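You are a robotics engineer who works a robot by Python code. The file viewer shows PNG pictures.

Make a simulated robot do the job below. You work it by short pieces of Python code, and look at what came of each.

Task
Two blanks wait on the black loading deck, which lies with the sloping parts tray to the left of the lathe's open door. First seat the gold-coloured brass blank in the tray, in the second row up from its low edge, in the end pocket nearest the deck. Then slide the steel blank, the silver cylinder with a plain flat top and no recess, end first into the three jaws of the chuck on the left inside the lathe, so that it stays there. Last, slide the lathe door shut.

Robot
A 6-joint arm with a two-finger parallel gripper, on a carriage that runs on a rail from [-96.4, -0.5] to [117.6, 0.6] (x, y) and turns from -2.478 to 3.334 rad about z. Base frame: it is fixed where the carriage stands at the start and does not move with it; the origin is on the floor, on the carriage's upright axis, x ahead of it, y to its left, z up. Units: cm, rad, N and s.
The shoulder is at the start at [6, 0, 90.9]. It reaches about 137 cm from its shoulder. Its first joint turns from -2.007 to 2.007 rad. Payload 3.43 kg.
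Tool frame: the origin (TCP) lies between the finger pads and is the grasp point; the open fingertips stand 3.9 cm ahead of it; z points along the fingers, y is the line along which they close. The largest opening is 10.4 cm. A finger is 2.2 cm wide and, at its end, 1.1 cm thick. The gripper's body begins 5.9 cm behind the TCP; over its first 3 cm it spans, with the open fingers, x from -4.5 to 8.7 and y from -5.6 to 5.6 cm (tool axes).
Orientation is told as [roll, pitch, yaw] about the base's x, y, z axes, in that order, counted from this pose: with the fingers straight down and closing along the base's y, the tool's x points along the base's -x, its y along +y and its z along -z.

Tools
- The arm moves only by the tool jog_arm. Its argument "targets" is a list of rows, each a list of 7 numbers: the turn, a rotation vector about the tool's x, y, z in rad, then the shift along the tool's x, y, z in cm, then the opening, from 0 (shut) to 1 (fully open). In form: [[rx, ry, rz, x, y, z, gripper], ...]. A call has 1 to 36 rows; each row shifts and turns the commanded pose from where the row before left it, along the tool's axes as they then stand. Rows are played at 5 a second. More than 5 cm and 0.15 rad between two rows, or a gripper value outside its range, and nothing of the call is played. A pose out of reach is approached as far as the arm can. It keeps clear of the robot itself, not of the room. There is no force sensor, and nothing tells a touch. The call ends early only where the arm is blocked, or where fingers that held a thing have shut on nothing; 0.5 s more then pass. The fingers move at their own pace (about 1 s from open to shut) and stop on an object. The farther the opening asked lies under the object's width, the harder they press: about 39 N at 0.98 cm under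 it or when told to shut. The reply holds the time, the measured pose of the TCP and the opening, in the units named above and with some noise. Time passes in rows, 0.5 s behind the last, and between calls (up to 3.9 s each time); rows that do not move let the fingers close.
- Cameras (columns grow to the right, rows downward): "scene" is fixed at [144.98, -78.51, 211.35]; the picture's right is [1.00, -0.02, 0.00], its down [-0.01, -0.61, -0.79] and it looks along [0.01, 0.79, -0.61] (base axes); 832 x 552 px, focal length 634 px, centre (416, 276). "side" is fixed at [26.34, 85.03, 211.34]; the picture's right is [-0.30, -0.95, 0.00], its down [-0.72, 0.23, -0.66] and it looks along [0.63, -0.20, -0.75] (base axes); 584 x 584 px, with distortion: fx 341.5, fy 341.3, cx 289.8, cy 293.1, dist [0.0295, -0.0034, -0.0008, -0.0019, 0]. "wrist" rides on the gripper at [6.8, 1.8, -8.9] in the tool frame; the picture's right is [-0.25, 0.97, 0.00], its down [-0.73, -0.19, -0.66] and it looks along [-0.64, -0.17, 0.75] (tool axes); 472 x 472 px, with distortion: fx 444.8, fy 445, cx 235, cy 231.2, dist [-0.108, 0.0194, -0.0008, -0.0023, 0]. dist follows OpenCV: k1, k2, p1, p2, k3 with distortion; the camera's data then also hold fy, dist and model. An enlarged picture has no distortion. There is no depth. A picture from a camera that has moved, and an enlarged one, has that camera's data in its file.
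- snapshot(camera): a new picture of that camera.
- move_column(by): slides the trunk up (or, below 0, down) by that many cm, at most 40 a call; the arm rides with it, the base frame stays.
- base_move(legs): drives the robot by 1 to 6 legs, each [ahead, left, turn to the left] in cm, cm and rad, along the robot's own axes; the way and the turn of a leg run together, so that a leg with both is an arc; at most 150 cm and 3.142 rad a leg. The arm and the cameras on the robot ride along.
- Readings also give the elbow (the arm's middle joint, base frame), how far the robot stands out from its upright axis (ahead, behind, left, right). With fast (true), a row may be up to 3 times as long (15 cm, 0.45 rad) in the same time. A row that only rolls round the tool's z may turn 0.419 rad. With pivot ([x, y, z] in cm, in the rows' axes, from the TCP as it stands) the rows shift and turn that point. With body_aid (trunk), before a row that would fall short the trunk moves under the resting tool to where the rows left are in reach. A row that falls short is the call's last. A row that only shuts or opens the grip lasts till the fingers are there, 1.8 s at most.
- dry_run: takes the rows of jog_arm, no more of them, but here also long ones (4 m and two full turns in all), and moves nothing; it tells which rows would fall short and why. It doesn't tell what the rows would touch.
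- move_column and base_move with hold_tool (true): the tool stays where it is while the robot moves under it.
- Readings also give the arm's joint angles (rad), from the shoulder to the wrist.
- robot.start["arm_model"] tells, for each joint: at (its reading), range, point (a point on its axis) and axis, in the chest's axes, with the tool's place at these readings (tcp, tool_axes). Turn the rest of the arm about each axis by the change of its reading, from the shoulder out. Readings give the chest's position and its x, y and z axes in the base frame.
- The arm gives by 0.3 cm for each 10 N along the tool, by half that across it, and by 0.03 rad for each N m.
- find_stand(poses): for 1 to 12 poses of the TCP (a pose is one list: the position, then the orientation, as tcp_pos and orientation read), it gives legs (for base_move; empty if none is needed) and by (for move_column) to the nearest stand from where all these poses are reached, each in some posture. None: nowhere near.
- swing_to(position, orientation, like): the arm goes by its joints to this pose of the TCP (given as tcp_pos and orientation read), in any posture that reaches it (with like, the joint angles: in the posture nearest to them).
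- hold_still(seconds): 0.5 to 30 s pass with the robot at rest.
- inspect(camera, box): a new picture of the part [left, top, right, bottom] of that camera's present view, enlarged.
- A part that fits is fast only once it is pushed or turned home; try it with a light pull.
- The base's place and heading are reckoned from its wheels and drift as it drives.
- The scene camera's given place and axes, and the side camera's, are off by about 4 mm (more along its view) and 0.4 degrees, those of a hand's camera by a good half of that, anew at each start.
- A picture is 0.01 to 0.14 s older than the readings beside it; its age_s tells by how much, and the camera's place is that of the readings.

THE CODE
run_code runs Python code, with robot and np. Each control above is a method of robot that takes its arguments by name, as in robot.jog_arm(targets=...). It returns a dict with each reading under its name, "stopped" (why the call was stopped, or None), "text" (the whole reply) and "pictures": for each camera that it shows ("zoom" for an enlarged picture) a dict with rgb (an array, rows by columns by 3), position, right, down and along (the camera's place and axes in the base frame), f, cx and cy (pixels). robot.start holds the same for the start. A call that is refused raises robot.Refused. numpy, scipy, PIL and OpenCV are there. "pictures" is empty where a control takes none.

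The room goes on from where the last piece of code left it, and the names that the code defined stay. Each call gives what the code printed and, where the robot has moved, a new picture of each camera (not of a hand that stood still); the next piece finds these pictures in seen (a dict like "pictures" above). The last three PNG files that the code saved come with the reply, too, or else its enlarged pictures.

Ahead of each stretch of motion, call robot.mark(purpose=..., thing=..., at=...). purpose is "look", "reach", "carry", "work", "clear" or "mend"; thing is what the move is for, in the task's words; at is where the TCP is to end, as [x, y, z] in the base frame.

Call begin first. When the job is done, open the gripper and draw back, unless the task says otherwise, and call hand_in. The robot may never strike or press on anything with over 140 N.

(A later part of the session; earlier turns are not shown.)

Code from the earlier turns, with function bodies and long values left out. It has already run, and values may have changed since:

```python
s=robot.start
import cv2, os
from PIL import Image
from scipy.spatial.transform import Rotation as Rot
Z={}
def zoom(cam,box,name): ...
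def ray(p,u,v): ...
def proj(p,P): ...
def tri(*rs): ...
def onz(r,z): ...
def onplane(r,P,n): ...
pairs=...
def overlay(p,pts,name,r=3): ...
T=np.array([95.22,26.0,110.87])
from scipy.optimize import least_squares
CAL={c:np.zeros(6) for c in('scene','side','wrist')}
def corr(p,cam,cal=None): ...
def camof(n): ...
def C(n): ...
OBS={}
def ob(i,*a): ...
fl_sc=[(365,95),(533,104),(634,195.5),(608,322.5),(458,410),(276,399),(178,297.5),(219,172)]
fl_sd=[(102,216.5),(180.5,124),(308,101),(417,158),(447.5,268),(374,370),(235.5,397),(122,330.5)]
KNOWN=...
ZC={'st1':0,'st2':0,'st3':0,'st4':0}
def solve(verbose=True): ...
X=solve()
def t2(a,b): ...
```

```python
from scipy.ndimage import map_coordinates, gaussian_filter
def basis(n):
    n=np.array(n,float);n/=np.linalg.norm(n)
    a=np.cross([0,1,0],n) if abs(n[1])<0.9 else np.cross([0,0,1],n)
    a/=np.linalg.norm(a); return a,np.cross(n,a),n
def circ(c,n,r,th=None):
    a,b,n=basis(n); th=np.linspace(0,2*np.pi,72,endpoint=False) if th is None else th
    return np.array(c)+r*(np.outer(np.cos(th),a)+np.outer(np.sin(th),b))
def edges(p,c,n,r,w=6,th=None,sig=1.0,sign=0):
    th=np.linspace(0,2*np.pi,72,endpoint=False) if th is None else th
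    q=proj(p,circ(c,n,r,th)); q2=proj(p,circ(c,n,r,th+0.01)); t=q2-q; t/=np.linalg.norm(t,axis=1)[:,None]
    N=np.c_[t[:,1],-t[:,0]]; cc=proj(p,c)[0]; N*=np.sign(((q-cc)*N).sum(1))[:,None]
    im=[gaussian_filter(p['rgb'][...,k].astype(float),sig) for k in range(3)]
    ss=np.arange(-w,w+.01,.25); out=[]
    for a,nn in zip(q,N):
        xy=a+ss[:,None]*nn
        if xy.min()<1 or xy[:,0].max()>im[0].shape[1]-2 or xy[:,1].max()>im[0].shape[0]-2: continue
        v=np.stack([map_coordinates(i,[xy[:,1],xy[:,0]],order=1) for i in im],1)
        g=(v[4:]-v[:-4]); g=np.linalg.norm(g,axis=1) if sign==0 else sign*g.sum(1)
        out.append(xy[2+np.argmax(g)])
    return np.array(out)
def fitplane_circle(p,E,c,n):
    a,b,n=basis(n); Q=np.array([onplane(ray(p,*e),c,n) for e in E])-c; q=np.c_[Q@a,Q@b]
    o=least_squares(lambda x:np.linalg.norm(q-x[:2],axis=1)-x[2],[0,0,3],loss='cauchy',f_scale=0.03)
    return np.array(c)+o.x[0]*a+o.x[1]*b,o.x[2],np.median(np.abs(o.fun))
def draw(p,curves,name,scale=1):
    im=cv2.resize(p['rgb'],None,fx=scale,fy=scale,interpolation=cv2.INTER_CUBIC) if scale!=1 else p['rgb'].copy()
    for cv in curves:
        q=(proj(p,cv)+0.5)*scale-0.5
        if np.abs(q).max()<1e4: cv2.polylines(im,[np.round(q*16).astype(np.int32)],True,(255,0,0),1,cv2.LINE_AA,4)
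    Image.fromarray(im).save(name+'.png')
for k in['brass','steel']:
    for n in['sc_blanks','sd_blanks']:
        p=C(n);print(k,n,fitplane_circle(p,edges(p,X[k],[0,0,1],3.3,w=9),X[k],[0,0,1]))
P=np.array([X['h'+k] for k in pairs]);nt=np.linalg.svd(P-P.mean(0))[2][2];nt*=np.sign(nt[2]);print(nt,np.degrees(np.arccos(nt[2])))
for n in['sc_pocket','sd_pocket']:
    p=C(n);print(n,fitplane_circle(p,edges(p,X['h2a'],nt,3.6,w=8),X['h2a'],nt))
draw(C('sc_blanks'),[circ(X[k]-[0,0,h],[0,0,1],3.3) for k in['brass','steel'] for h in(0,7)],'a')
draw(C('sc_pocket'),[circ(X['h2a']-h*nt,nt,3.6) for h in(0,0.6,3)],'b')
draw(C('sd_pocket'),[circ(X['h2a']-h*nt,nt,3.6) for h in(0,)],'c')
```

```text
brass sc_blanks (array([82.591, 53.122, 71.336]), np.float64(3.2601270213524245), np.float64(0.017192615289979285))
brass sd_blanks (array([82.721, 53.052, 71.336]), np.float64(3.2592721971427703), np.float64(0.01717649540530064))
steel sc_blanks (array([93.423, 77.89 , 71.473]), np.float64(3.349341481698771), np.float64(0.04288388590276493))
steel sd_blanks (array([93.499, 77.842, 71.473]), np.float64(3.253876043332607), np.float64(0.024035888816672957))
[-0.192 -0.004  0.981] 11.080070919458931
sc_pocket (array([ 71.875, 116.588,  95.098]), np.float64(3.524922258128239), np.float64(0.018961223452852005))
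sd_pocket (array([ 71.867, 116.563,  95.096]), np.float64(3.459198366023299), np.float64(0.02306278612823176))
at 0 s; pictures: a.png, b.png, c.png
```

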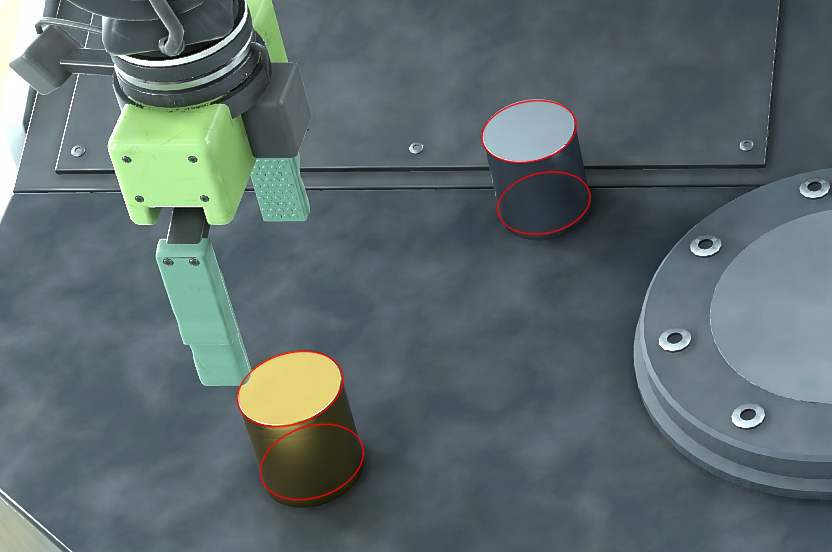

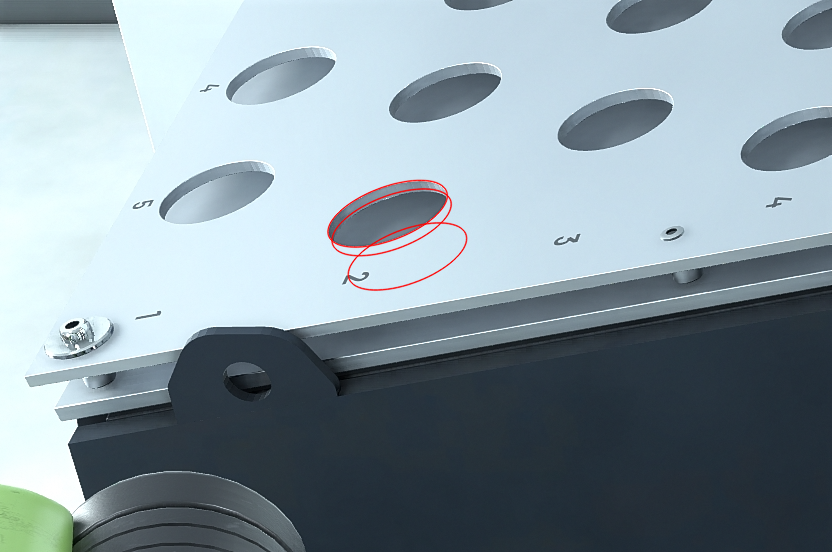

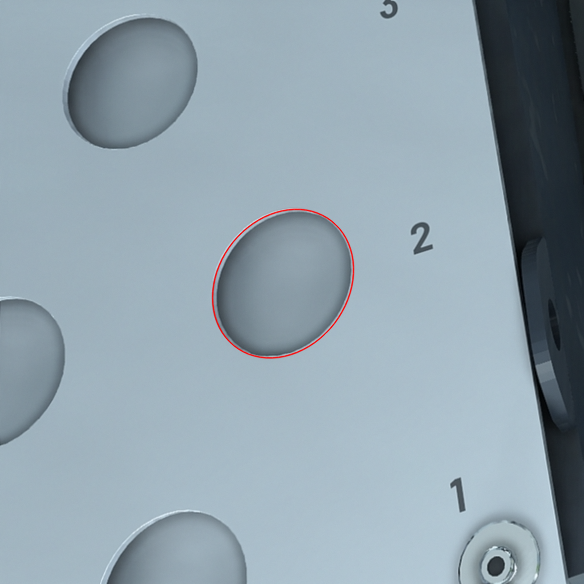

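```python
zoom('scene',[640,185,778,277],'sc_jaws')
im=Z['sc_jaws']['rgb'][:,:600].astype(float); im=255*(im/255)**0.6
Image.fromarray(cv2.resize(im.astype(np.uint8),None,fx=1.8,fy=1.8,interpolation=cv2.INTER_CUBIC)).save('a.png')
zoom('side',[270,40,390,200],'sd_turret')
```

```text
sc_jaws (552, 832, 3) {'position': array([144.98, -78.51, 211.35]), 'right': array([ 1.   , -0.015,  0.   ]), 'down': array([-0.009, -0.613, -0.79 ]), 'along': array([ 0.012,  0.79 , -0.613]), 'f': 3806.1, 'cx': -1342.0, 'cy': 546.0, 'age_s': 0.041}
sd_turret (584, 584, 3) {'position': array([ 26.34,  85.03, 211.34]), 'right': array([-0.302, -0.953,  0.   ]), 'down': array([-0.719,  0.228, -0.657]), 'along': array([ 0.626, -0.199, -0.754]), 'f': 1275.3, 'cx': 142.1, 'cy': 930.4, 'age_s': 0.09}
at 0 s; pictures: sc_jaws.png, a.png, sd_turret.png
```

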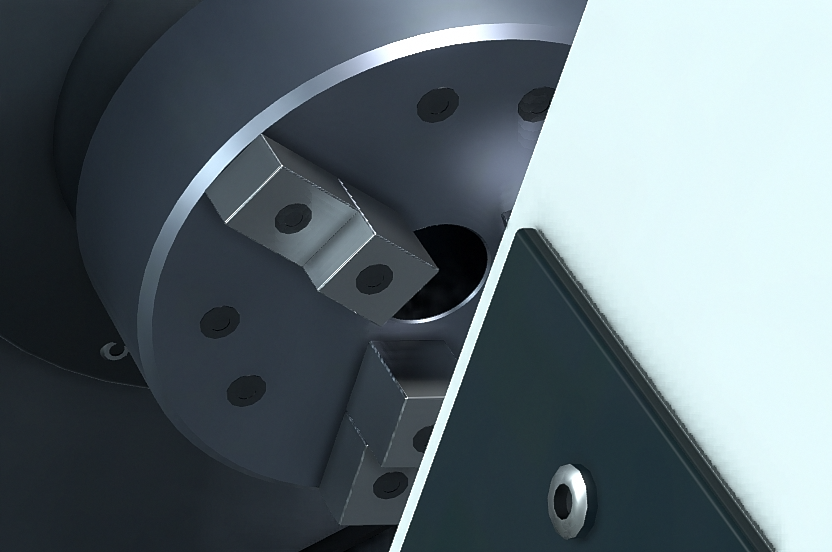

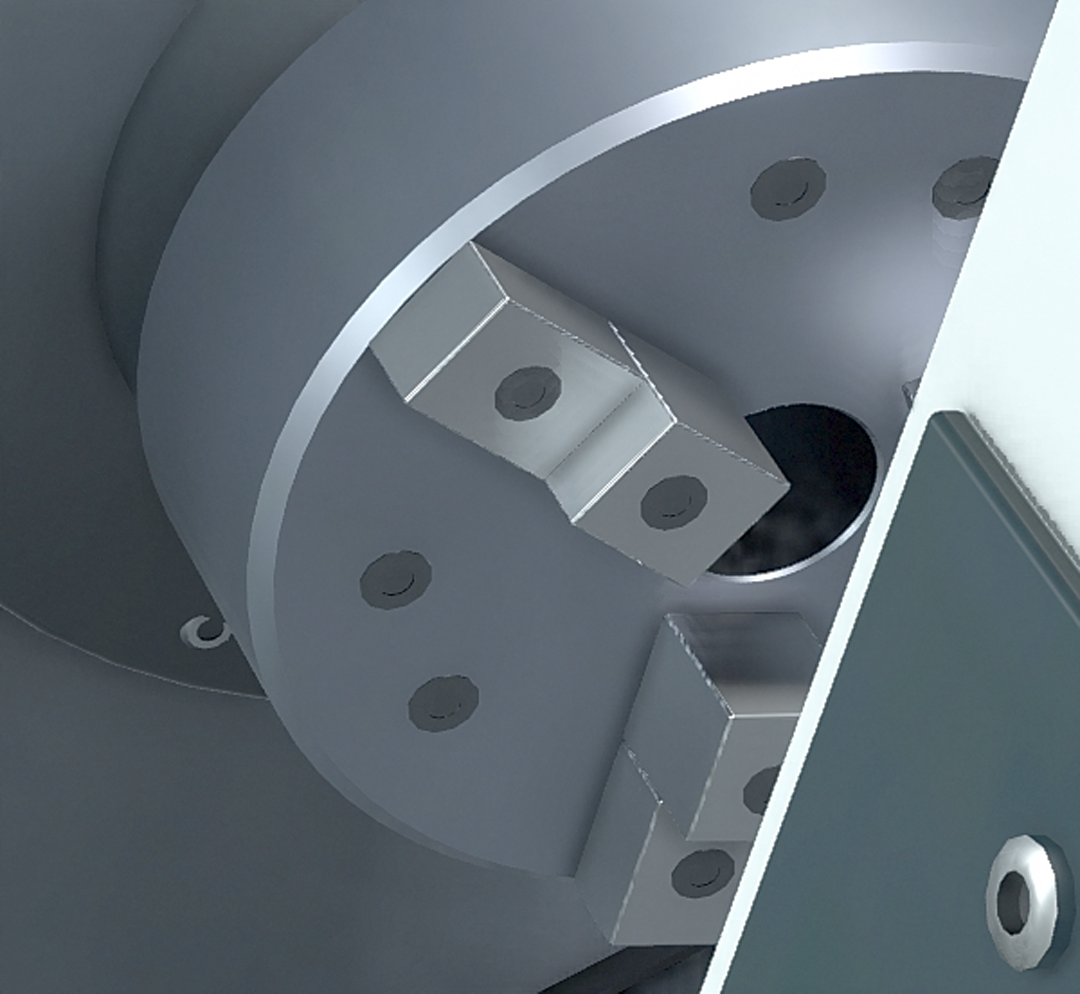

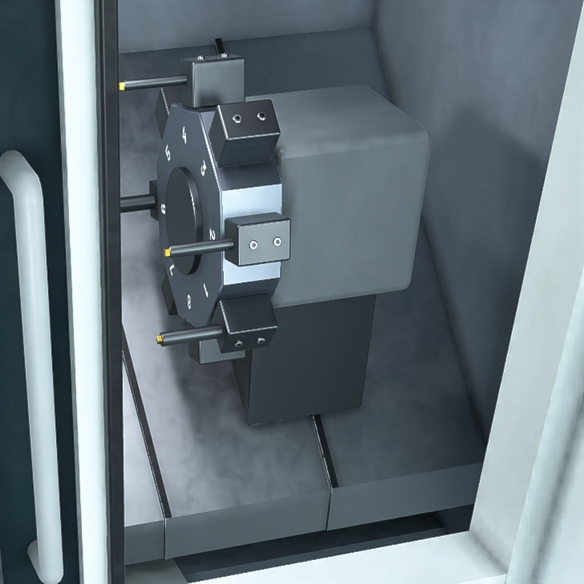

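```python
psi=0.0051
ex=np.array([np.cos(psi),np.sin(psi),0]);ey=np.array([-np.sin(psi),np.cos(psi),0]);ez=np.array([0,0,1.])
def jawpt(c,a,r,t,h):
    rad=np.cos(a)*ex+np.sin(a)*ez; tan=-np.sin(a)*ex+np.cos(a)*ez
    return np.array(c)+r*rad+t*tan-h*ey
# (jaw, r idx, side, h idx, u, v) jaw0 bottom(-90), jaw1 (30), jaw2 (150)
JO=[(0,0,-1,0,371,341),(0,0,1,0,445,340),(0,0,-1,2,406,398),(0,1,-1,2,382,467),(0,2,-1,1,340,525),(0,1,-1,1,367,445),(0,1,-1,0,347,412),
(2,2,-1,0,262,134),(2,2,1,0,206,191),(2,2,-1,1,282,166),(2,2,1,1,225,222),(2,1,-1,1,360,211),(2,1,1,1,303,267),(2,1,-1,2,375,234),(2,1,1,2,318,290),(2,0,-1,2,438.5,269.5),(2,0,1,2,382,326)]
p=C('sc_jaws')
for yf in[45,55,65,75]:
    def f(x):
        c=[x[0],yf,x[1]];R=x[3:6];w=x[6];Hh=[0,x[7],x[8]]
        return np.concatenate([proj(p,jawpt(c,x[2]+j*2*np.pi/3,R[ri],sd*w/2,Hh[hi]))[0]-[u,v] for j,ri,sd,hi,u,v in JO])
    o=least_squares(f,[225,120,-np.pi/2,3.4,7,11,3,2,4]);print(yf,o.x,np.abs(o.fun).max())
# opening
sd=C('sd_sill');sc=C('sc_sill')
for nm,uv in[('sill front right',(403,163)),('sill front left-ish',(55,231)),('seam r',(393,208)),('corner col',(420,204))]:
    print(nm,onplane(ray(sd,*uv),[183.55,13,0],ex))
print('sill front left',onplane(ray(sc,354,112),[183.55,13,0],ex))
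zs=onplane(ray(sd,403,163),[183.55,13,0],ex)[2]
print('sill back right',onz(ray(sd,370,123),zs),'sill back left',onz(ray(sc,448,90),zs),onz(ray(sc,358,90),zs))
print('column corner',onplane(ray(sd,451,258),[170.6,-38,0],ex), onplane(ray(C('sd_btn'),395,5),[170.6,-38,0],ex))
print('door edge',[onz(ray(sc,*uv),76.4) for uv in[(251,220),(300,220),(335,209)]])
```

```text
45 [215.663 127.804  -1.573   3.111   6.52   10.588   2.953   2.249   3.789] 1.2128441065324296
55 [221.41  121.035  -1.573   3.363   7.048  11.445   3.192   2.431   4.096] 1.2128446326321978
65 [227.157 114.266  -1.573   3.615   7.576  12.303   3.432   2.614   4.403] 1.21284451336021
75 [232.903 107.497  -1.573   3.867   8.104  13.161   3.671   2.796   4.71 ] 1.2128443427659477
sill front right [183.761 -28.368  89.705]
sill front left-ish [183.424  37.646  89.775]
seam r [183.762 -28.62   79.917]
corner col [183.792 -34.381  79.556]
sill front left [183.362  49.903  89.766]
sill back right [197.441 -28.749  89.705] sill back left [197.315  54.339  89.705] [184.72   54.416  89.705]
column corner [170.581 -34.234  76.729] [170.578 -33.73  183.852]
door edge [array([169.511,  42.415,  76.4  ]), array([176.312,  42.37 ,  76.4  ]), array([181.504,  44.372,  76.4  ])]
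at 0 s; pictures: none, as the robot has not moved
```

```python
AM=s['arm_model']; R0=np.diag([-1.,1,-1])
def Rof(o): return Rot.from_euler('xyz',o).as_matrix()@R0
def Oof(R): return Rot.from_matrix(R@R0.T).as_euler('xyz')
def fk(q,chest):
    R=np.eye(3);t=np.zeros(3);pts=[]
    for i in range(7):
        a=np.array(AM['axis'][i]);p_=np.array(AM['point'][i]);pts.append(R@p_+t+chest)
        if np.linalg.norm(a)<.5: continue
        Ri=Rot.from_rotvec(a/np.linalg.norm(a)*(q[i]-AM['at'][i])).as_matrix()
        t=t+R@(p_-Ri@p_);R=R@Ri
    return R@np.array(AM['tcp'])+t+chest,R@np.array(AM['tool_axes']).T,np.array(pts)
idx=[0,1,3,4,5,6];lo=np.array(AM['range'])[idx,0];hi=np.array(AM['range'])[idx,1]
def ik(P,R,chest,q0):
    def f(x):
        q=np.zeros(7);q[idx]=x;p_,r_,_=fk(q,np.array(chest))
        return np.r_[p_-P,30*Rot.from_matrix(r_@R.T).as_rotvec()]
    o=least_squares(f,np.clip(np.array(q0)[idx],lo+1e-3,hi-1e-3),bounds=(lo,hi));q=np.zeros(7);q[idx]=o.x
    return q,np.linalg.norm(o.fun)
def rv(v): return Rot.from_rotvec(v).as_matrix()
Rtray=rv(np.cross(ez,nt)/np.linalg.norm(np.cross(ez,nt))*np.arccos(nt[2]))
pocket=np.array([71.87,116.58,95.1])
for bx in(50,60):
  ch=[bx,bx*psi,91]
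  for tilt in(15,20,25):
    Rb=rv([np.radians(tilt),0,0])@Rof([0,0,np.pi/2])
    print(bx,tilt,'brass',ik(X['brass'],Rb,ch,[-1.2,.5,0,2,0,1,0]))
    print('   pocket',ik(pocket+5*nt,Rtray@Rb,ch,[-1.5,1,0,.6,0,1,0]),ik(pocket+12*nt,Rtray@Rb,ch,[-1.5,1,0,.6,0,1,0]))
  print('steel',ik(X['steel']+[0,0,1],Rof([0,0,0]),ch,[-1.2,.5,0,2,0,1,0]),ik(X['steel']+[0,0,1],Rof([0,0,np.pi/2]),ch,[-1.2,.5,0,2,0,1,0]))
for y in(25,40,50): print('chuck',ik([223,y,119],Rof([np.pi/2,0,0]),[117.5,.6,91],[-.2,1,0,.8,1.5,1.4,0]))
# turret rays
for uv in[(167,252),(160,340),(121,86),(180,220),(250,424),(360,408),(165,518),(330,488)]:
    r=ray(C('sd_turret'),*uv);print(uv,[onplane(r,[x,0,0],np.array([1,0,0.])) for x in(215,230,245,260)])
for yw in(70,75,80): print(yw,[onplane(ray(C('sc_chuck'),*uv),[222,yw,0],ey) for uv in[(367,540),(455,497),(404,93),(524,93),(229,256),(240,347)]])
print(robot.dry_run(targets=[[0,0,-1.0,10,0,0,1]])['text'])
```

```text
50 15 brass (array([-1.057,  0.754,  0.   ,  2.409, -0.478, -0.28 , -0.037]), np.float64(2.313215977178712e-12))
   pocket (array([-1.472,  1.18 ,  0.   ,  0.332, -0.164,  1.345, -0.11 ]), np.float64(7.772421788213824e-11)) (array([-1.484,  1.188,  0.   ,  0.168, -0.164,  1.479, -0.124]), np.float64(1.1562114360052504))
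50 20 brass (array([-1.04 ,  0.762,  0.   ,  2.443, -0.455, -0.405, -0.081]), np.float64(2.2478945934373594e-14))
   pocket (array([-1.47 ,  1.086,  0.   ,  0.569, -0.162,  1.117, -0.091]), np.float64(4.9556871507098155e-14)) (array([-1.482,  1.118,  0.   ,  0.344, -0.155,  1.31 , -0.111]), np.float64(2.6383576269515357e-14))
50 25 brass (array([-1.023,  0.776,  0.   ,  2.475, -0.448, -0.532, -0.112]), np.float64(3.831947383013791e-13))
   pocket (array([-1.467,  1.033,  0.   ,  0.71 , -0.16 ,  0.943, -0.083]), np.float64(6.523051108027972e-14)) (array([-1.479,  1.028,  0.   ,  0.574, -0.153,  1.085, -0.094]), np.float64(3.6874050808072326e-14))
steel (array([-1.121,  0.905,  0.   ,  1.66 , -0.   ,  0.577,  1.121]), np.float64(2.2276412058535755e-13)) (array([-1.121,  0.905,  0.   ,  1.66 , -0.   ,  0.577, -0.45 ]), np.float64(9.607716541206647e-13))
60 15 brass (array([-1.231,  0.751,  0.   ,  2.5  , -0.243, -0.366, -0.101]), np.float64(4.333379182266462e-12))
   pocket (array([-1.562,  1.14 ,  0.   ,  0.429, -0.191,  1.306, -0.009]), np.float64(2.8752805965321124e-11)) (array([-1.574,  1.187,  0.   ,  0.168, -0.188,  1.502, -0.037]), np.float64(0.7970415648141991))
60 20 brass (array([-1.219,  0.763,  0.   ,  2.536, -0.248, -0.5  , -0.113]), np.float64(3.8312000873379396e-14))
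   pocket (array([-1.561,  1.065,  0.   ,  0.619, -0.2  ,  1.105,  0.014]), np.float64(3.3770169183974136e-11)) (array([-1.574,  1.086,  0.   ,  0.421, -0.19 ,  1.281, -0.01 ]), np.float64(3.201153760128576e-13))
60 25 brass (array([-1.206,  0.78 ,  0.   ,  2.566, -0.26 , -0.627, -0.121]), np.float64(0.23180320252248454))
   pocket (array([-1.56 ,  1.016,  0.   ,  0.75 , -0.212,  0.938,  0.033]), np.float64(6.07542504799437e-14)) (array([-1.572,  1.01 ,  0.   ,  0.614, -0.2  ,  1.078,  0.014]), np.float64(1.4263431033031402e-13))
steel (array([-1.231,  0.871,  0.   ,  1.762,  0.   ,  0.508,  1.231]), np.float64(8.149095893687005e-13)) (array([-1.231,  0.871,  0.   ,  1.762,  0.   ,  0.508, -0.34 ]), np.float64(3.6907302188768844e-15))
chuck (array([-0.03 ,  0.86 ,  0.   ,  1.108,  1.582,  1.543, -0.397]), np.float64(2.879367724068067e-14))
chuck (array([-0.178,  0.888,  0.   ,  1.045,  1.635,  1.404, -0.367]), np.float64(1.2115972088961995e-14))
chuck (array([-0.274,  0.93 ,  0.   ,  0.948,  1.656,  1.31 , -0.319]), np.float64(8.677702300336242e-14))
(167, 252) [array([215.   ,  21.471, 135.134]), array([230.   ,  16.427, 129.052]), array([245.   ,  11.383, 122.97 ]), array([260.   ,   6.339, 116.888])]
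(160, 340) [array([215.   ,  22.423, 122.331]), array([230.   ,  17.455, 115.232]), array([245.   ,  12.486, 108.133]), array([260.   ,   7.518, 101.034])]
(121, 86) [array([215.   ,  28.278, 156.928]), array([230.   ,  23.774, 152.577]), array([245.   ,  19.271, 148.226]), array([260.   ,  14.768, 143.876])]
(180, 220) [array([215.   ,  19.542, 139.315]), array([230.   ,  14.345, 133.565]), array([245.   ,   9.147, 127.815]), array([260.   ,   3.95 , 122.065])]
(250, 424) [array([215.   ,   6.425, 106.186]), array([230.   ,   0.186,  97.804]), array([245.   ,  -6.054,  89.423]), array([260.   , -12.293,  81.041])]
(360, 408) [array([215.   , -13.608, 105.904]), array([230.   , -21.439,  97.5  ]), array([245.   , -29.27 ,  89.096]), array([260.   , -37.1  ,  80.692])]
(165, 518) [array([215.   ,  21.181,  91.411]), array([230.   ,  16.114,  81.855]), array([245.   ,  11.047,  72.3  ]), array([260.   ,   5.98 ,  62.745])]
(330, 488) [array([215.   ,  -9.778,  91.708]), array([230.   , -17.304,  82.177]), array([245.   , -24.83 ,  72.645]), array([260.   , -32.357,  63.113])]
70 [array([224.791,  70.014,  90.765]), array([231.623,  70.049,  95.781]), array([216.033,  69.97 , 136.523]), array([225.639,  70.019, 136.482]), array([205.273,  69.915, 121.57 ]), array([208.192,  69.93 , 112.414])]
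75 [array([227.495,  75.028,  86.693]), array([234.557,  75.064,  91.877]), array([218.442,  74.982, 133.996]), array([228.371,  75.032, 133.953]), array([207.318,  74.925, 118.538]), array([210.335,  74.941, 109.072])]
80 [array([230.199,  80.042,  82.62 ]), array([237.492,  80.079,  87.974]), array([220.85 ,  79.994, 131.469]), array([231.104,  80.046, 131.424]), array([209.363,  79.936, 115.505]), array([212.479,  79.951, 105.73 ])]
would fall short: row 1 (row 1: the arm would meet the robot's body; short by 1.0 cm and 0.105 rad; the last pose is in reach with the trunk moved by 5.0 cm; with body_aid the robot looks for a place from which the rows are in reach)
at 0 s; pictures: scene, wrist, side
```

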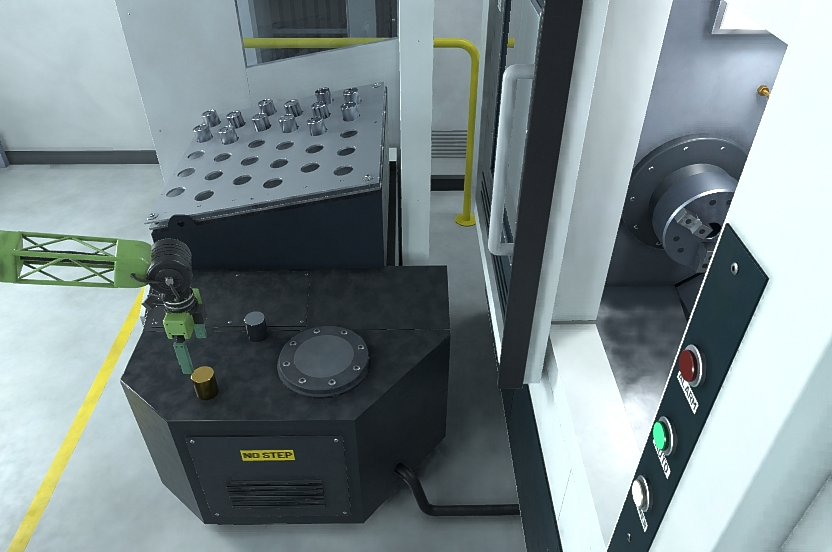

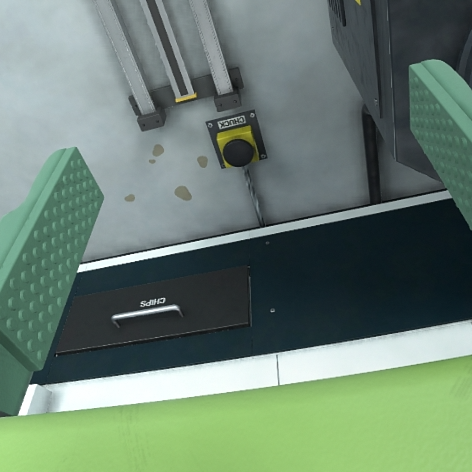

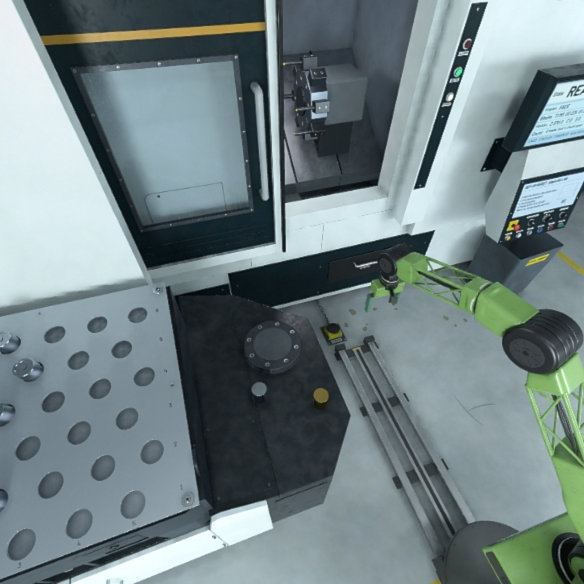

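```python
for t in ([0,0,-1.0,0,0,0,1],[0,0,-0.5,0,0,0,1],[0,0,-1.57,0,0,0,1],[0,0,1.0,0,0,0,1],[0,0,1.57,0,0,0,1],[0,0,0,10,0,0,1],[0,0,-1.57,12,20,25,1]):
    r=robot.dry_run(targets=[t]);print(t,r['text'])
print(r)
```

```text
[0, 0, -1.0, 0, 0, 0, 1] every row is in reach
[0, 0, -0.5, 0, 0, 0, 1] every row is in reach
[0, 0, -1.57, 0, 0, 0, 1] every row is in reach
[0, 0, 1.0, 0, 0, 0, 1] every row is in reach
[0, 0, 1.57, 0, 0, 0, 1] every row is in reach
[0, 0, 0, 10, 0, 0, 1] would fall short: row 1 (row 1: the arm would meet the robot's body; short by 0.8 cm and 0.0 rad; the last pose is in reach with the trunk moved by 5.0 cm; with body_aid the robot looks for a place from which the rows are in reach)
[0, 0, -1.57, 12, 20, 25, 1] would fall short: row 1 (row 1: the arm would meet the robot's body; short by 29.9 cm and 1.379 rad; no clear posture reaches the last pose from here; with body_aid the robot looks for a place from which the rows are in reach)
{'stopped': None, 'text': "would fall short: row 1 (row 1: the arm would meet the robot's body; short by 29.9 cm and 1.379 rad; no clear posture reaches the last pose from here; with body_aid the robot looks for a place from which the rows are in reach)", 'would fall short': "row 1 (row 1: the arm would meet the robot's body; short by 29.9 cm and 1.379 rad; no clear posture reaches the last pose from here; with body_aid the robot looks for a place from which the rows are in reach)", 'pictures': {}}
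at 0 s; pictures: scene, wrist, side
```

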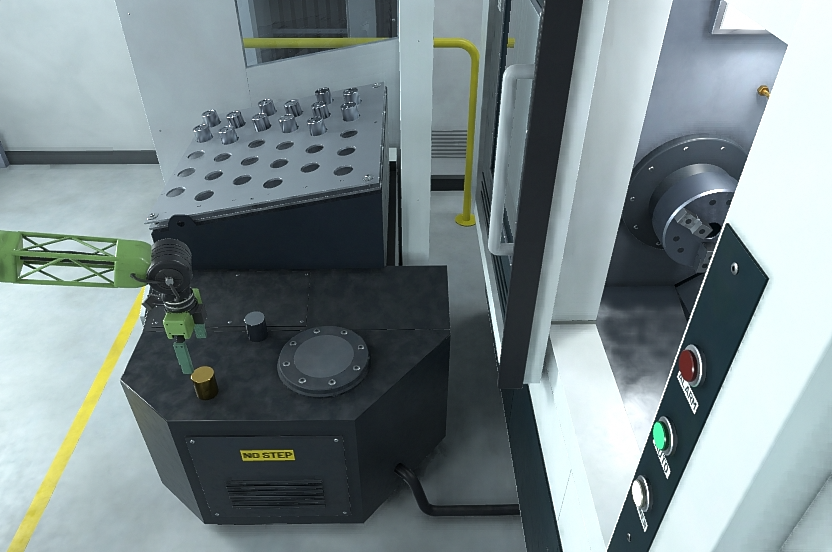

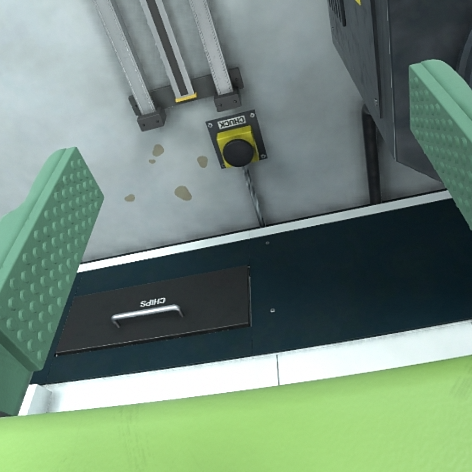

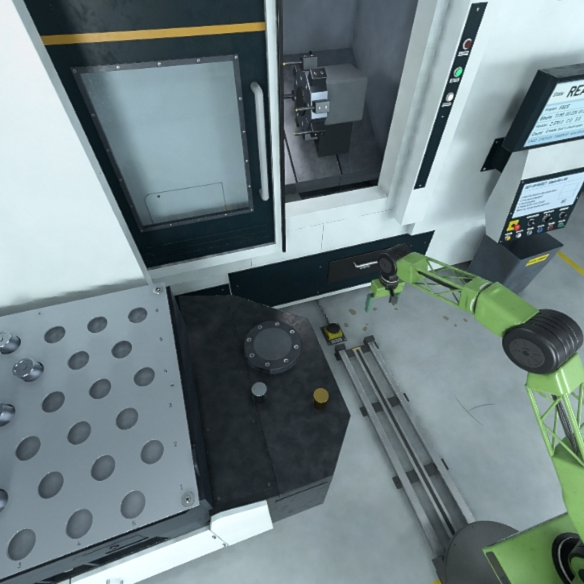

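```python
CMD={'P':np.array([95.2,25.98,110.87]),'R':Rof([0,0,0]),'g':1.0}
def rows_for(poses,P=None,R=None):
    P=CMD['P'] if P is None else P; R=CMD['R'] if R is None else R; out=[]
    for p_,r_,g in poses:
        out.append([float(v) for v in np.r_[Rot.from_matrix(R.T@r_).as_rotvec(),R.T@(np.array(p_)-P),g]]);P=np.array(p_);R=r_
    return out
def line(P0,Ra,P1,Rb,n,g=1):
    w=Rot.from_matrix(Ra.T@Rb).as_rotvec()
    return [(P0+(np.array(P1)-P0)*k/n,Ra@rv(w*k/n),g) for k in range(1,n+1)]
ch=np.array([0.,0,90.9])
import re
for tgt in ([65,26,110.9],[83,46,86],[82.7,53,71],[40,26,75],[30,80,110],[10,60,90],[60,60,110]):
    L=line(CMD['P'],CMD['R'],tgt,CMD['R'],30)
    t=robot.dry_run(targets=rows_for(L))['text'];print(tgt,t[:200])
    m=re.search(r'rows? (\d+)',t)
    if m: k=int(m.group(1))-1;print('   ',L[k][0],ik(L[k][0],L[k][1],ch,AM['at'])[0])
    print('   end',ik(L[-1][0],L[-1][1],ch,AM['at'])[0])
```

```text
[65, 26, 110.9] would fall short: row 10, 11, 12, 13, 14, 15, 16, 17, 18, 19, 20, 21, 22, 23, 24, 25, 26, 27, 28, 29, 30 (row 10: the arm would meet the robot's body; short by 0.8 cm and 0.0 rad; no clear posture rea
    [ 85.133  25.987 110.88 ] [-0.317  0.543  0.     1.464 -0.     1.134  0.317]
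   end [-0.415  0.295  0.     1.903 -0.     0.944  0.415]
[83, 46, 86] would fall short: row 5, 6, 7, 8, 9, 10, 11, 12, 13, 14, 15, 16, 17, 18, 19, 20, 21, 22, 23, 24, 25, 26, 27, 28, 29, 30 (row 5: the arm would meet the robot's body; short by 1.2 cm and 0.0 rad; no cle
    [ 93.167  29.317 106.725] [-0.324  0.691  0.     1.263 -0.     1.187  0.324]
   end [-0.538  0.804  0.     1.518 -0.     0.82   0.539]
[82.7, 53, 71] would fall short: row 4, 5, 6, 7, 8, 9, 10, 11, 12, 13, 14, 15, 16, 17, 18, 19, 20, 21, 22, 23, 24, 25, 26, 27, 28, 29, 30 (row 4: the arm would meet the robot's body; short by 1.7 cm and 0.0 rad; no 
    [ 93.533  29.583 105.554] [-0.326  0.704  0.     1.264 -0.     1.174  0.326]
   end [-0.605  0.99   0.     1.457 -0.     0.694  0.605]
[40, 26, 75] would fall short: row 5, 6, 7, 8, 9, 10, 11, 12, 13, 14, 15, 16, 17, 18, 19, 20, 21, 22, 23, 24, 25, 26, 27, 28, 29, 30 (row 5: the arm would meet the robot's body; short by 0.4 cm and 0.0 rad; no cle
    [ 86.     25.983 104.892] [-0.314  0.588  0.     1.516 -0.     1.037  0.314]
   end [-0.652  0.651  0.     2.566 -0.053 -0.015  0.705]
[30, 80, 110] would fall short: row 2, 3, 4, 5, 6, 7, 8, 9, 10, 11, 12, 13, 14, 15, 16, 17, 18, 19, 20, 21, 22, 23, 24, 25, 26, 27, 28, 29, 30 (row 2: the arm would meet the robot's body; short by 2.4 cm and 0.0 ra
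    [ 90.853  29.581 110.812] [-0.335  0.641  0.     1.274 -0.     1.227  0.335]
   end [-1.279  0.551  0.     1.469 -0.     1.121  1.279]
[10, 60, 90] would fall short: row 2, 3, 4, 5, 6, 7, 8, 9, 10, 11, 12, 13, 14, 15, 16, 17, 18, 19, 20, 21, 22, 23, 24, 25, 26, 27, 28, 29, 30 (row 2: the arm would meet the robot's body; short by 1.7 cm and 0.0 ra
    [ 89.52   28.248 109.479] [-0.326  0.621  0.     1.344 -0.     1.176  0.326]
   end [-1.504  0.467  0.     2.206  0.     0.468  1.504]
[60, 60, 110] would fall short: row 3, 4, 5, 6, 7, 8, 9, 10, 11, 12, 13, 14, 15, 16, 17, 18, 19, 20, 21, 22, 23, 24, 25, 26, 27, 28, 29, 30 (row 3: the arm would meet the robot's body; short by 1.6 cm and 0.0 rad; 
    [ 91.68   29.382 110.783] [-0.33   0.653  0.     1.251 -0.     1.237  0.33 ]
   end [-0.838  0.512  0.     1.543 -0.     1.086  0.838]
at 0 s; pictures: scene, wrist, side
```

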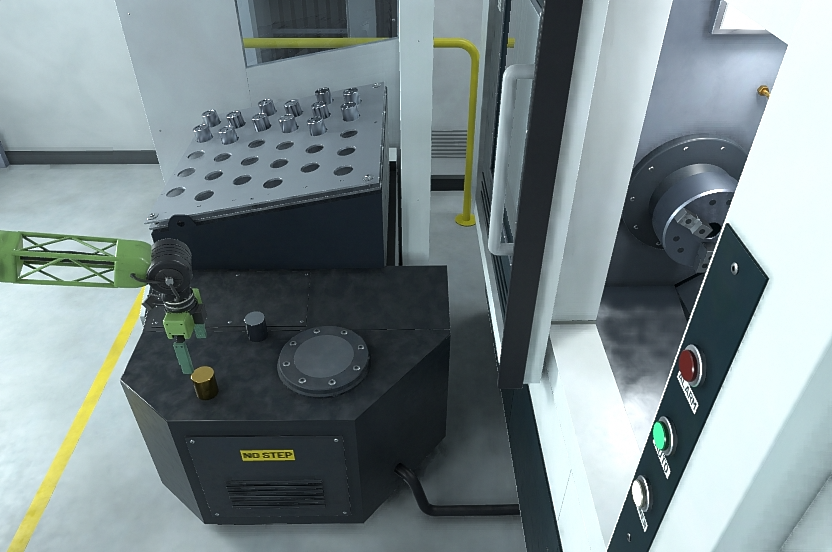

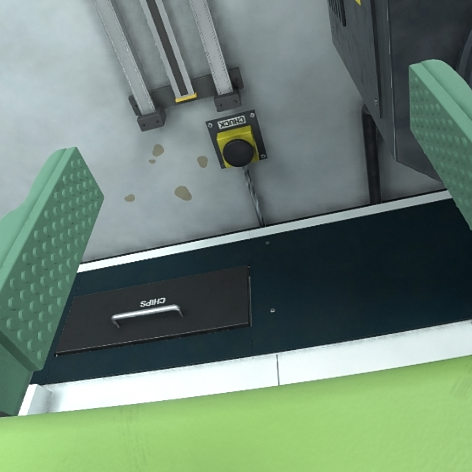

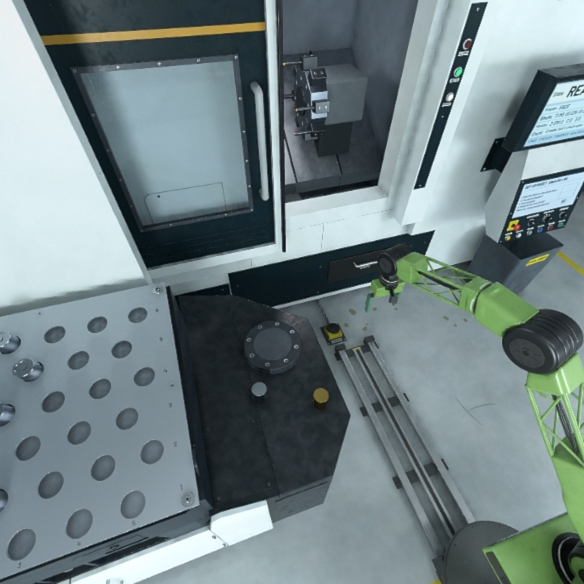

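```python
def at_ang(a,r=93,z=110.87): return np.array([6+r*np.cos(a),r*np.sin(a),z])
for a in(0.33,0.4,0.6,1.0,1.5,-0.2,-0.4,-0.8,-1.5):
    L=[(at_ang(0.283+(a-0.283)*k/20),CMD['R'],1) for k in range(1,21)]
    t=robot.dry_run(targets=rows_for(L))['text'];print(a,re.sub(r'(row \d+)(, \d+)+',r'\1..',t))
def pose6(P,R): return [float(v) for v in np.r_[P,Oof(R)]]
Rb=Rof([0,0,np.pi/2])
pb=pose6(X['brass'],Rb);pp=pose6(pocket+5*nt,Rtray@Rb);pp2=pose6(pocket+11*nt,Rtray@Rb);ps=pose6(X['steel']+[0,0,1],Rb);pc=pose6([223,50,119],Rof([np.pi/2,0,0]))
for nm,ps_ in[('brass',[pb]),('pocket',[pp,pp2]),('all',[pb,pp,pp2,ps]),('chuck',[pc])]:
    print(nm,robot.find_stand(poses=ps_)['text'])
zoom('side',[420,420,584,584],'sd_base')
```

```text
0.33 every row is in reach
0.4 would fall short: row 6.. (row 6: the arm would meet the robot's body; short by 0.5 cm and 0.0 rad; no clear posture reaches the last pose from here; it does with the tool turned by [0.367, 0.367, 0.0] rad about the base axes; with body_aid the robot looks for a place from which the rows are in reach)
0.6 would fall short: row 3.. (row 3: the arm would meet the robot's body; short by 1.4 cm and 0.0 rad; no clear posture reaches the last pose from here; with body_aid the robot looks for a place from which the rows are in reach)
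1.0 would fall short: row 1.. (row 1: the arm would meet the robot's body; short by 0.5 cm and 0.0 rad; no clear posture reaches the last pose from here; with body_aid the robot looks for a place from which the rows are in reach)
1.5 would fall short: row 1.. (row 1: the arm would meet the robot's body; short by 2.8 cm and 0.0 rad; another posture of the arm reaches the last pose; with body_aid the robot looks for a place from which the rows are in reach)
-0.2 every row is in reach
-0.4 would fall short: row 18.. (row 18: the arm would meet the robot's body; short by 1.8 cm and 0.0 rad; no clear posture reaches the last pose from here; it does with the tool turned by [-0.524, 0.0, 0.0] rad about the base axes; with body_aid the robot looks for a place from which the rows are in reach)
-0.8 would fall short: row 12.. (row 12: the arm would meet the robot's body; short by 5.0 cm and 0.0 rad; no clear posture reaches the last pose from here; with body_aid the robot looks for a place from which the rows are in reach)
-1.5 would fall short: row 7.. (row 7: the arm would meet the robot's body; short by 2.7 cm and 0.0 rad; another posture of the arm reaches the last pose; with body_aid the robot looks for a place from which the rows are in reach)
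brass legs: [[0.0, 0.0, 0.262]]
by: 10.0
pocket legs: None
by: None
all legs: None
by: None
chuck legs: [[117.18, 0.59, 0.0]]
by: 20.0
sd_base (584, 584, 3) {'position': array([ 26.34,  85.03, 211.34]), 'right': array([-0.302, -0.953,  0.   ]), 'down': array([-0.719,  0.228, -0.657]), 'along': array([ 0.626, -0.199, -0.754]), 'f': 1238.4, 'cx': -465.0, 'cy': -452.3, 'age_s': 0.09}
at 0 s; pictures: scene, wrist, side, sd_base.png
```

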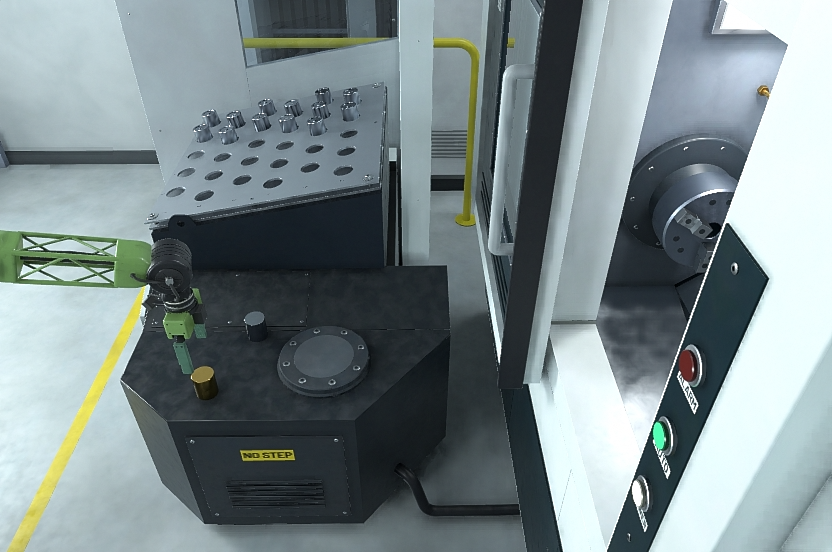

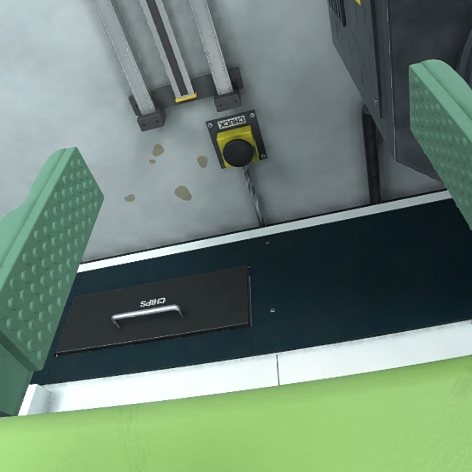

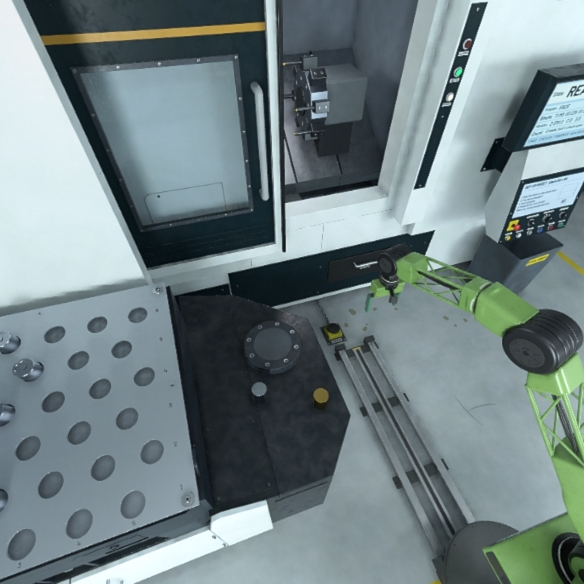

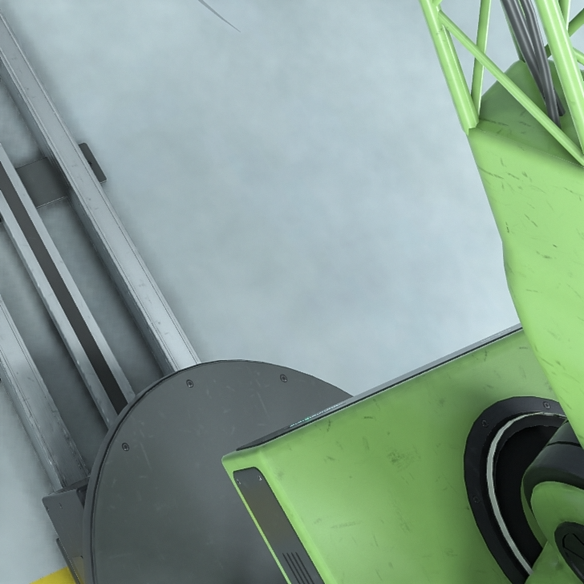

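```python
for z in(75,110,130):
  for a in(0.35,0.5,0.8,1.2):
    print(z,a,robot.find_stand(poses=[pose6(at_ang(b,r=90,z=z),Rof([0,0,b])) for b in(-a,-a/2,a/2,a)])['text'].replace('\n','; '))
for tilt in(0,20,30):
    R_=Rtray@rv([np.radians(tilt),0,0])@Rb
    print(tilt,robot.find_stand(poses=[pose6(pocket+5*nt,R_)])['text'])
```

```text
75 0.35 legs: []; by: 10.0
75 0.5 legs: None; by: None
75 0.8 legs: None; by: None
75 1.2 legs: None; by: None
110 0.35 legs: []; by: 20.0
110 0.5 legs: None; by: None
110 0.8 legs: None; by: None
110 1.2 legs: None; by: None
130 0.35 legs: []; by: 40.0
130 0.5 legs: None; by: None
130 0.8 legs: None; by: None
130 1.2 legs: None; by: None
0 legs: None
by: None
20 legs: [[52.01, 0.26, 0.0]]
by: 20.0
30 legs: [[44.51, 0.22, 0.0]]
by: 20.0
at 0 s; pictures: scene, wrist, side
```

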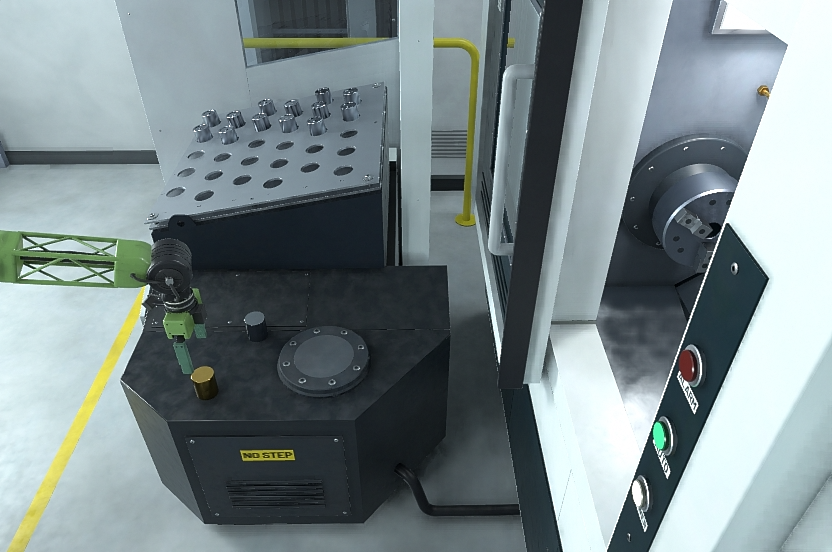

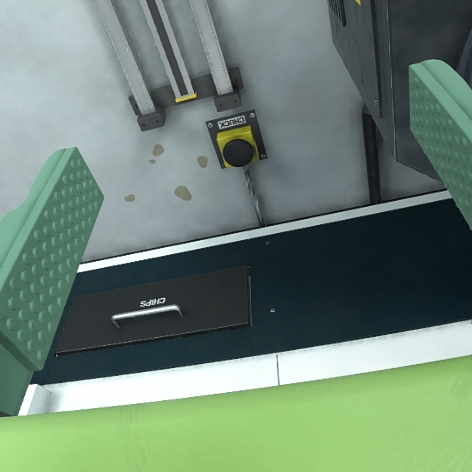

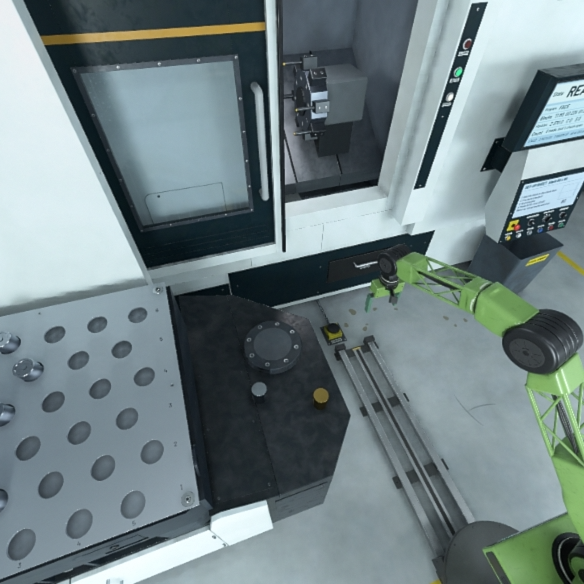

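```python
ch=np.array([0.02,0.03,90.9]);q0=np.array(AM['at'])
def short(t): return re.sub(r'(row \d+)(, \d+)+',r'\1..',t)
for q2 in(0.2,0.5,0.7,0.9,1.1,1.3,1.5,1.7):
  for sg in(-1,1):
    qa=q0.copy();qa[0]=0;qb=qa.copy();qb[1]=q2;qb[3]=1.0;qb[5]=0.9
    Q=[q0+(qa-q0)*k/2 for k in(1,2)]+[qa+(qb-qa)*k/5 for k in range(1,6)]
    for a in list(np.arange(0.26,0.42,0.01))+list(np.arange(0.45,1.6,0.1)):
        q=qb.copy();q[0]=sg*a;Q.append(q)
    L=[(*fk(q,ch)[:2],1) for q in Q]
    t=robot.dry_run(targets=rows_for(L))['text'];m=re.search(r'rows? (\d+)',t)
    print(q2,sg,Q[int(m.group(1))-1][:2] if m else 'ok',t[:170])
```

```text
0.2 -1 [-0.32  0.2 ] would fall short: row 14, 15, 16, 17, 18, 19, 20, 21, 22, 23, 24, 25, 26, 27, 28, 29, 30, 31, 32, 33, 34, 35 (row 14: the arm would meet the robot's body; short by 0.6 cm
0.2 1 [0.32 0.2 ] would fall short: row 14, 15, 16, 17, 18, 19, 20, 21, 22, 23, 24, 25, 26, 27, 28, 29, 30, 31, 32, 33, 34, 35 (row 14: the arm would meet the robot's body; short by 0.5 cm
0.5 -1 [-0.32  0.5 ] would fall short: row 14, 15, 16, 17, 18, 19, 20, 21, 22, 23, 24, 25, 26, 27, 28, 29, 30, 31, 32, 33, 34, 35 (row 14: the arm would meet the robot's body; short by 0.6 cm
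0.5 1 [0.32 0.5 ] would fall short: row 14, 15, 16, 17, 18, 19, 20, 21, 22, 23, 24, 25, 26, 27, 28, 29, 30, 31, 32, 33, 34, 35 (row 14: the arm would meet the robot's body; short by 0.5 cm
0.7 -1 [-0.32  0.7 ] would fall short: row 14, 15, 16, 17, 18, 19, 20, 21, 22, 23, 24, 25, 26, 27, 28, 29, 30, 31, 32, 33, 34, 35 (row 14: the arm would meet the robot's body; short by 0.6 cm
0.7 1 [0.32 0.7 ] would fall short: row 14, 15, 16, 17, 18, 19, 20, 21, 22, 23, 24, 25, 26, 27, 28, 29, 30, 31, 32, 33, 34, 35 (row 14: the arm would meet the robot's body; short by 0.7 cm
0.9 -1 [-0.32  0.9 ] would fall short: row 14, 15, 16, 17, 18, 19, 20, 21, 22, 23, 24, 25, 26, 27, 28, 29, 30, 31, 32, 33, 34, 35 (row 14: the arm would meet the robot's body; short by 0.6 cm
0.9 1 [0.32 0.9 ] would fall short: row 14, 15, 16, 17, 18, 19, 20, 21, 22, 23, 24, 25, 26, 27, 28, 29, 30, 31, 32, 33, 34, 35 (row 14: the arm would meet the robot's body; short by 0.7 cm
1.1 -1 [-0.32  1.1 ] would fall short: row 14, 15, 16, 17, 18, 19, 20, 21, 22, 23, 24, 25, 26, 27, 28, 29, 30, 31, 32, 33, 34, 35 (row 14: the arm would meet the robot's body; short by 0.8 cm
1.1 1 [0.32 1.1 ] would fall short: row 14, 15, 16, 17, 18, 19, 20, 21, 22, 23, 24, 25, 26, 27, 28, 29, 30, 31, 32, 33, 34, 35 (row 14: the arm would meet the robot's body; short by 0.7 cm
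1.3 -1 [-0.32  1.3 ] would fall short: row 14, 15, 16, 17, 18, 19, 20, 21, 22, 23, 24, 25, 26, 27, 28, 29, 30, 31, 32, 33, 34, 35 (row 14: the arm would meet the robot's body; short by 0.8 cm
1.3 1 [0.32 1.3 ] would fall short: row 14, 15, 16, 17, 18, 19, 20, 21, 22, 23, 24, 25, 26, 27, 28, 29, 30, 31, 32, 33, 34, 35 (row 14: the arm would meet the robot's body; short by 0.7 cm
1.5 -1 [-0.32  1.5 ] would fall short: row 14, 15, 16, 17, 18, 19, 20, 21, 22, 23, 24, 25, 26, 27, 28, 29, 30, 31, 32, 33, 34, 35 (row 14: the arm would meet the robot's body; short by 0.7 cm
1.5 1 [0.32 1.5 ] would fall short: row 14, 15, 16, 17, 18, 19, 20, 21, 22, 23, 24, 25, 26, 27, 28, 29, 30, 31, 32, 33, 34, 35 (row 14: the arm would meet the robot's body; short by 0.6 cm
1.7 -1 [-0.32  1.7 ] would fall short: row 14, 15, 16, 17, 18, 19, 20, 21, 22, 23, 24, 25, 26, 27, 28, 29, 30, 31, 32, 33, 34, 35 (row 14: the arm would meet the robot's body; short by 0.6 cm
1.7 1 [0.32 1.7 ] would fall short: row 14, 15, 16, 17, 18, 19, 20, 21, 22, 23, 24, 25, 26, 27, 28, 29, 30, 31, 32, 33, 34, 35 (row 14: the arm would meet the robot's body; short by 0.4 cm
at 0 s; pictures: scene, wrist, side
```

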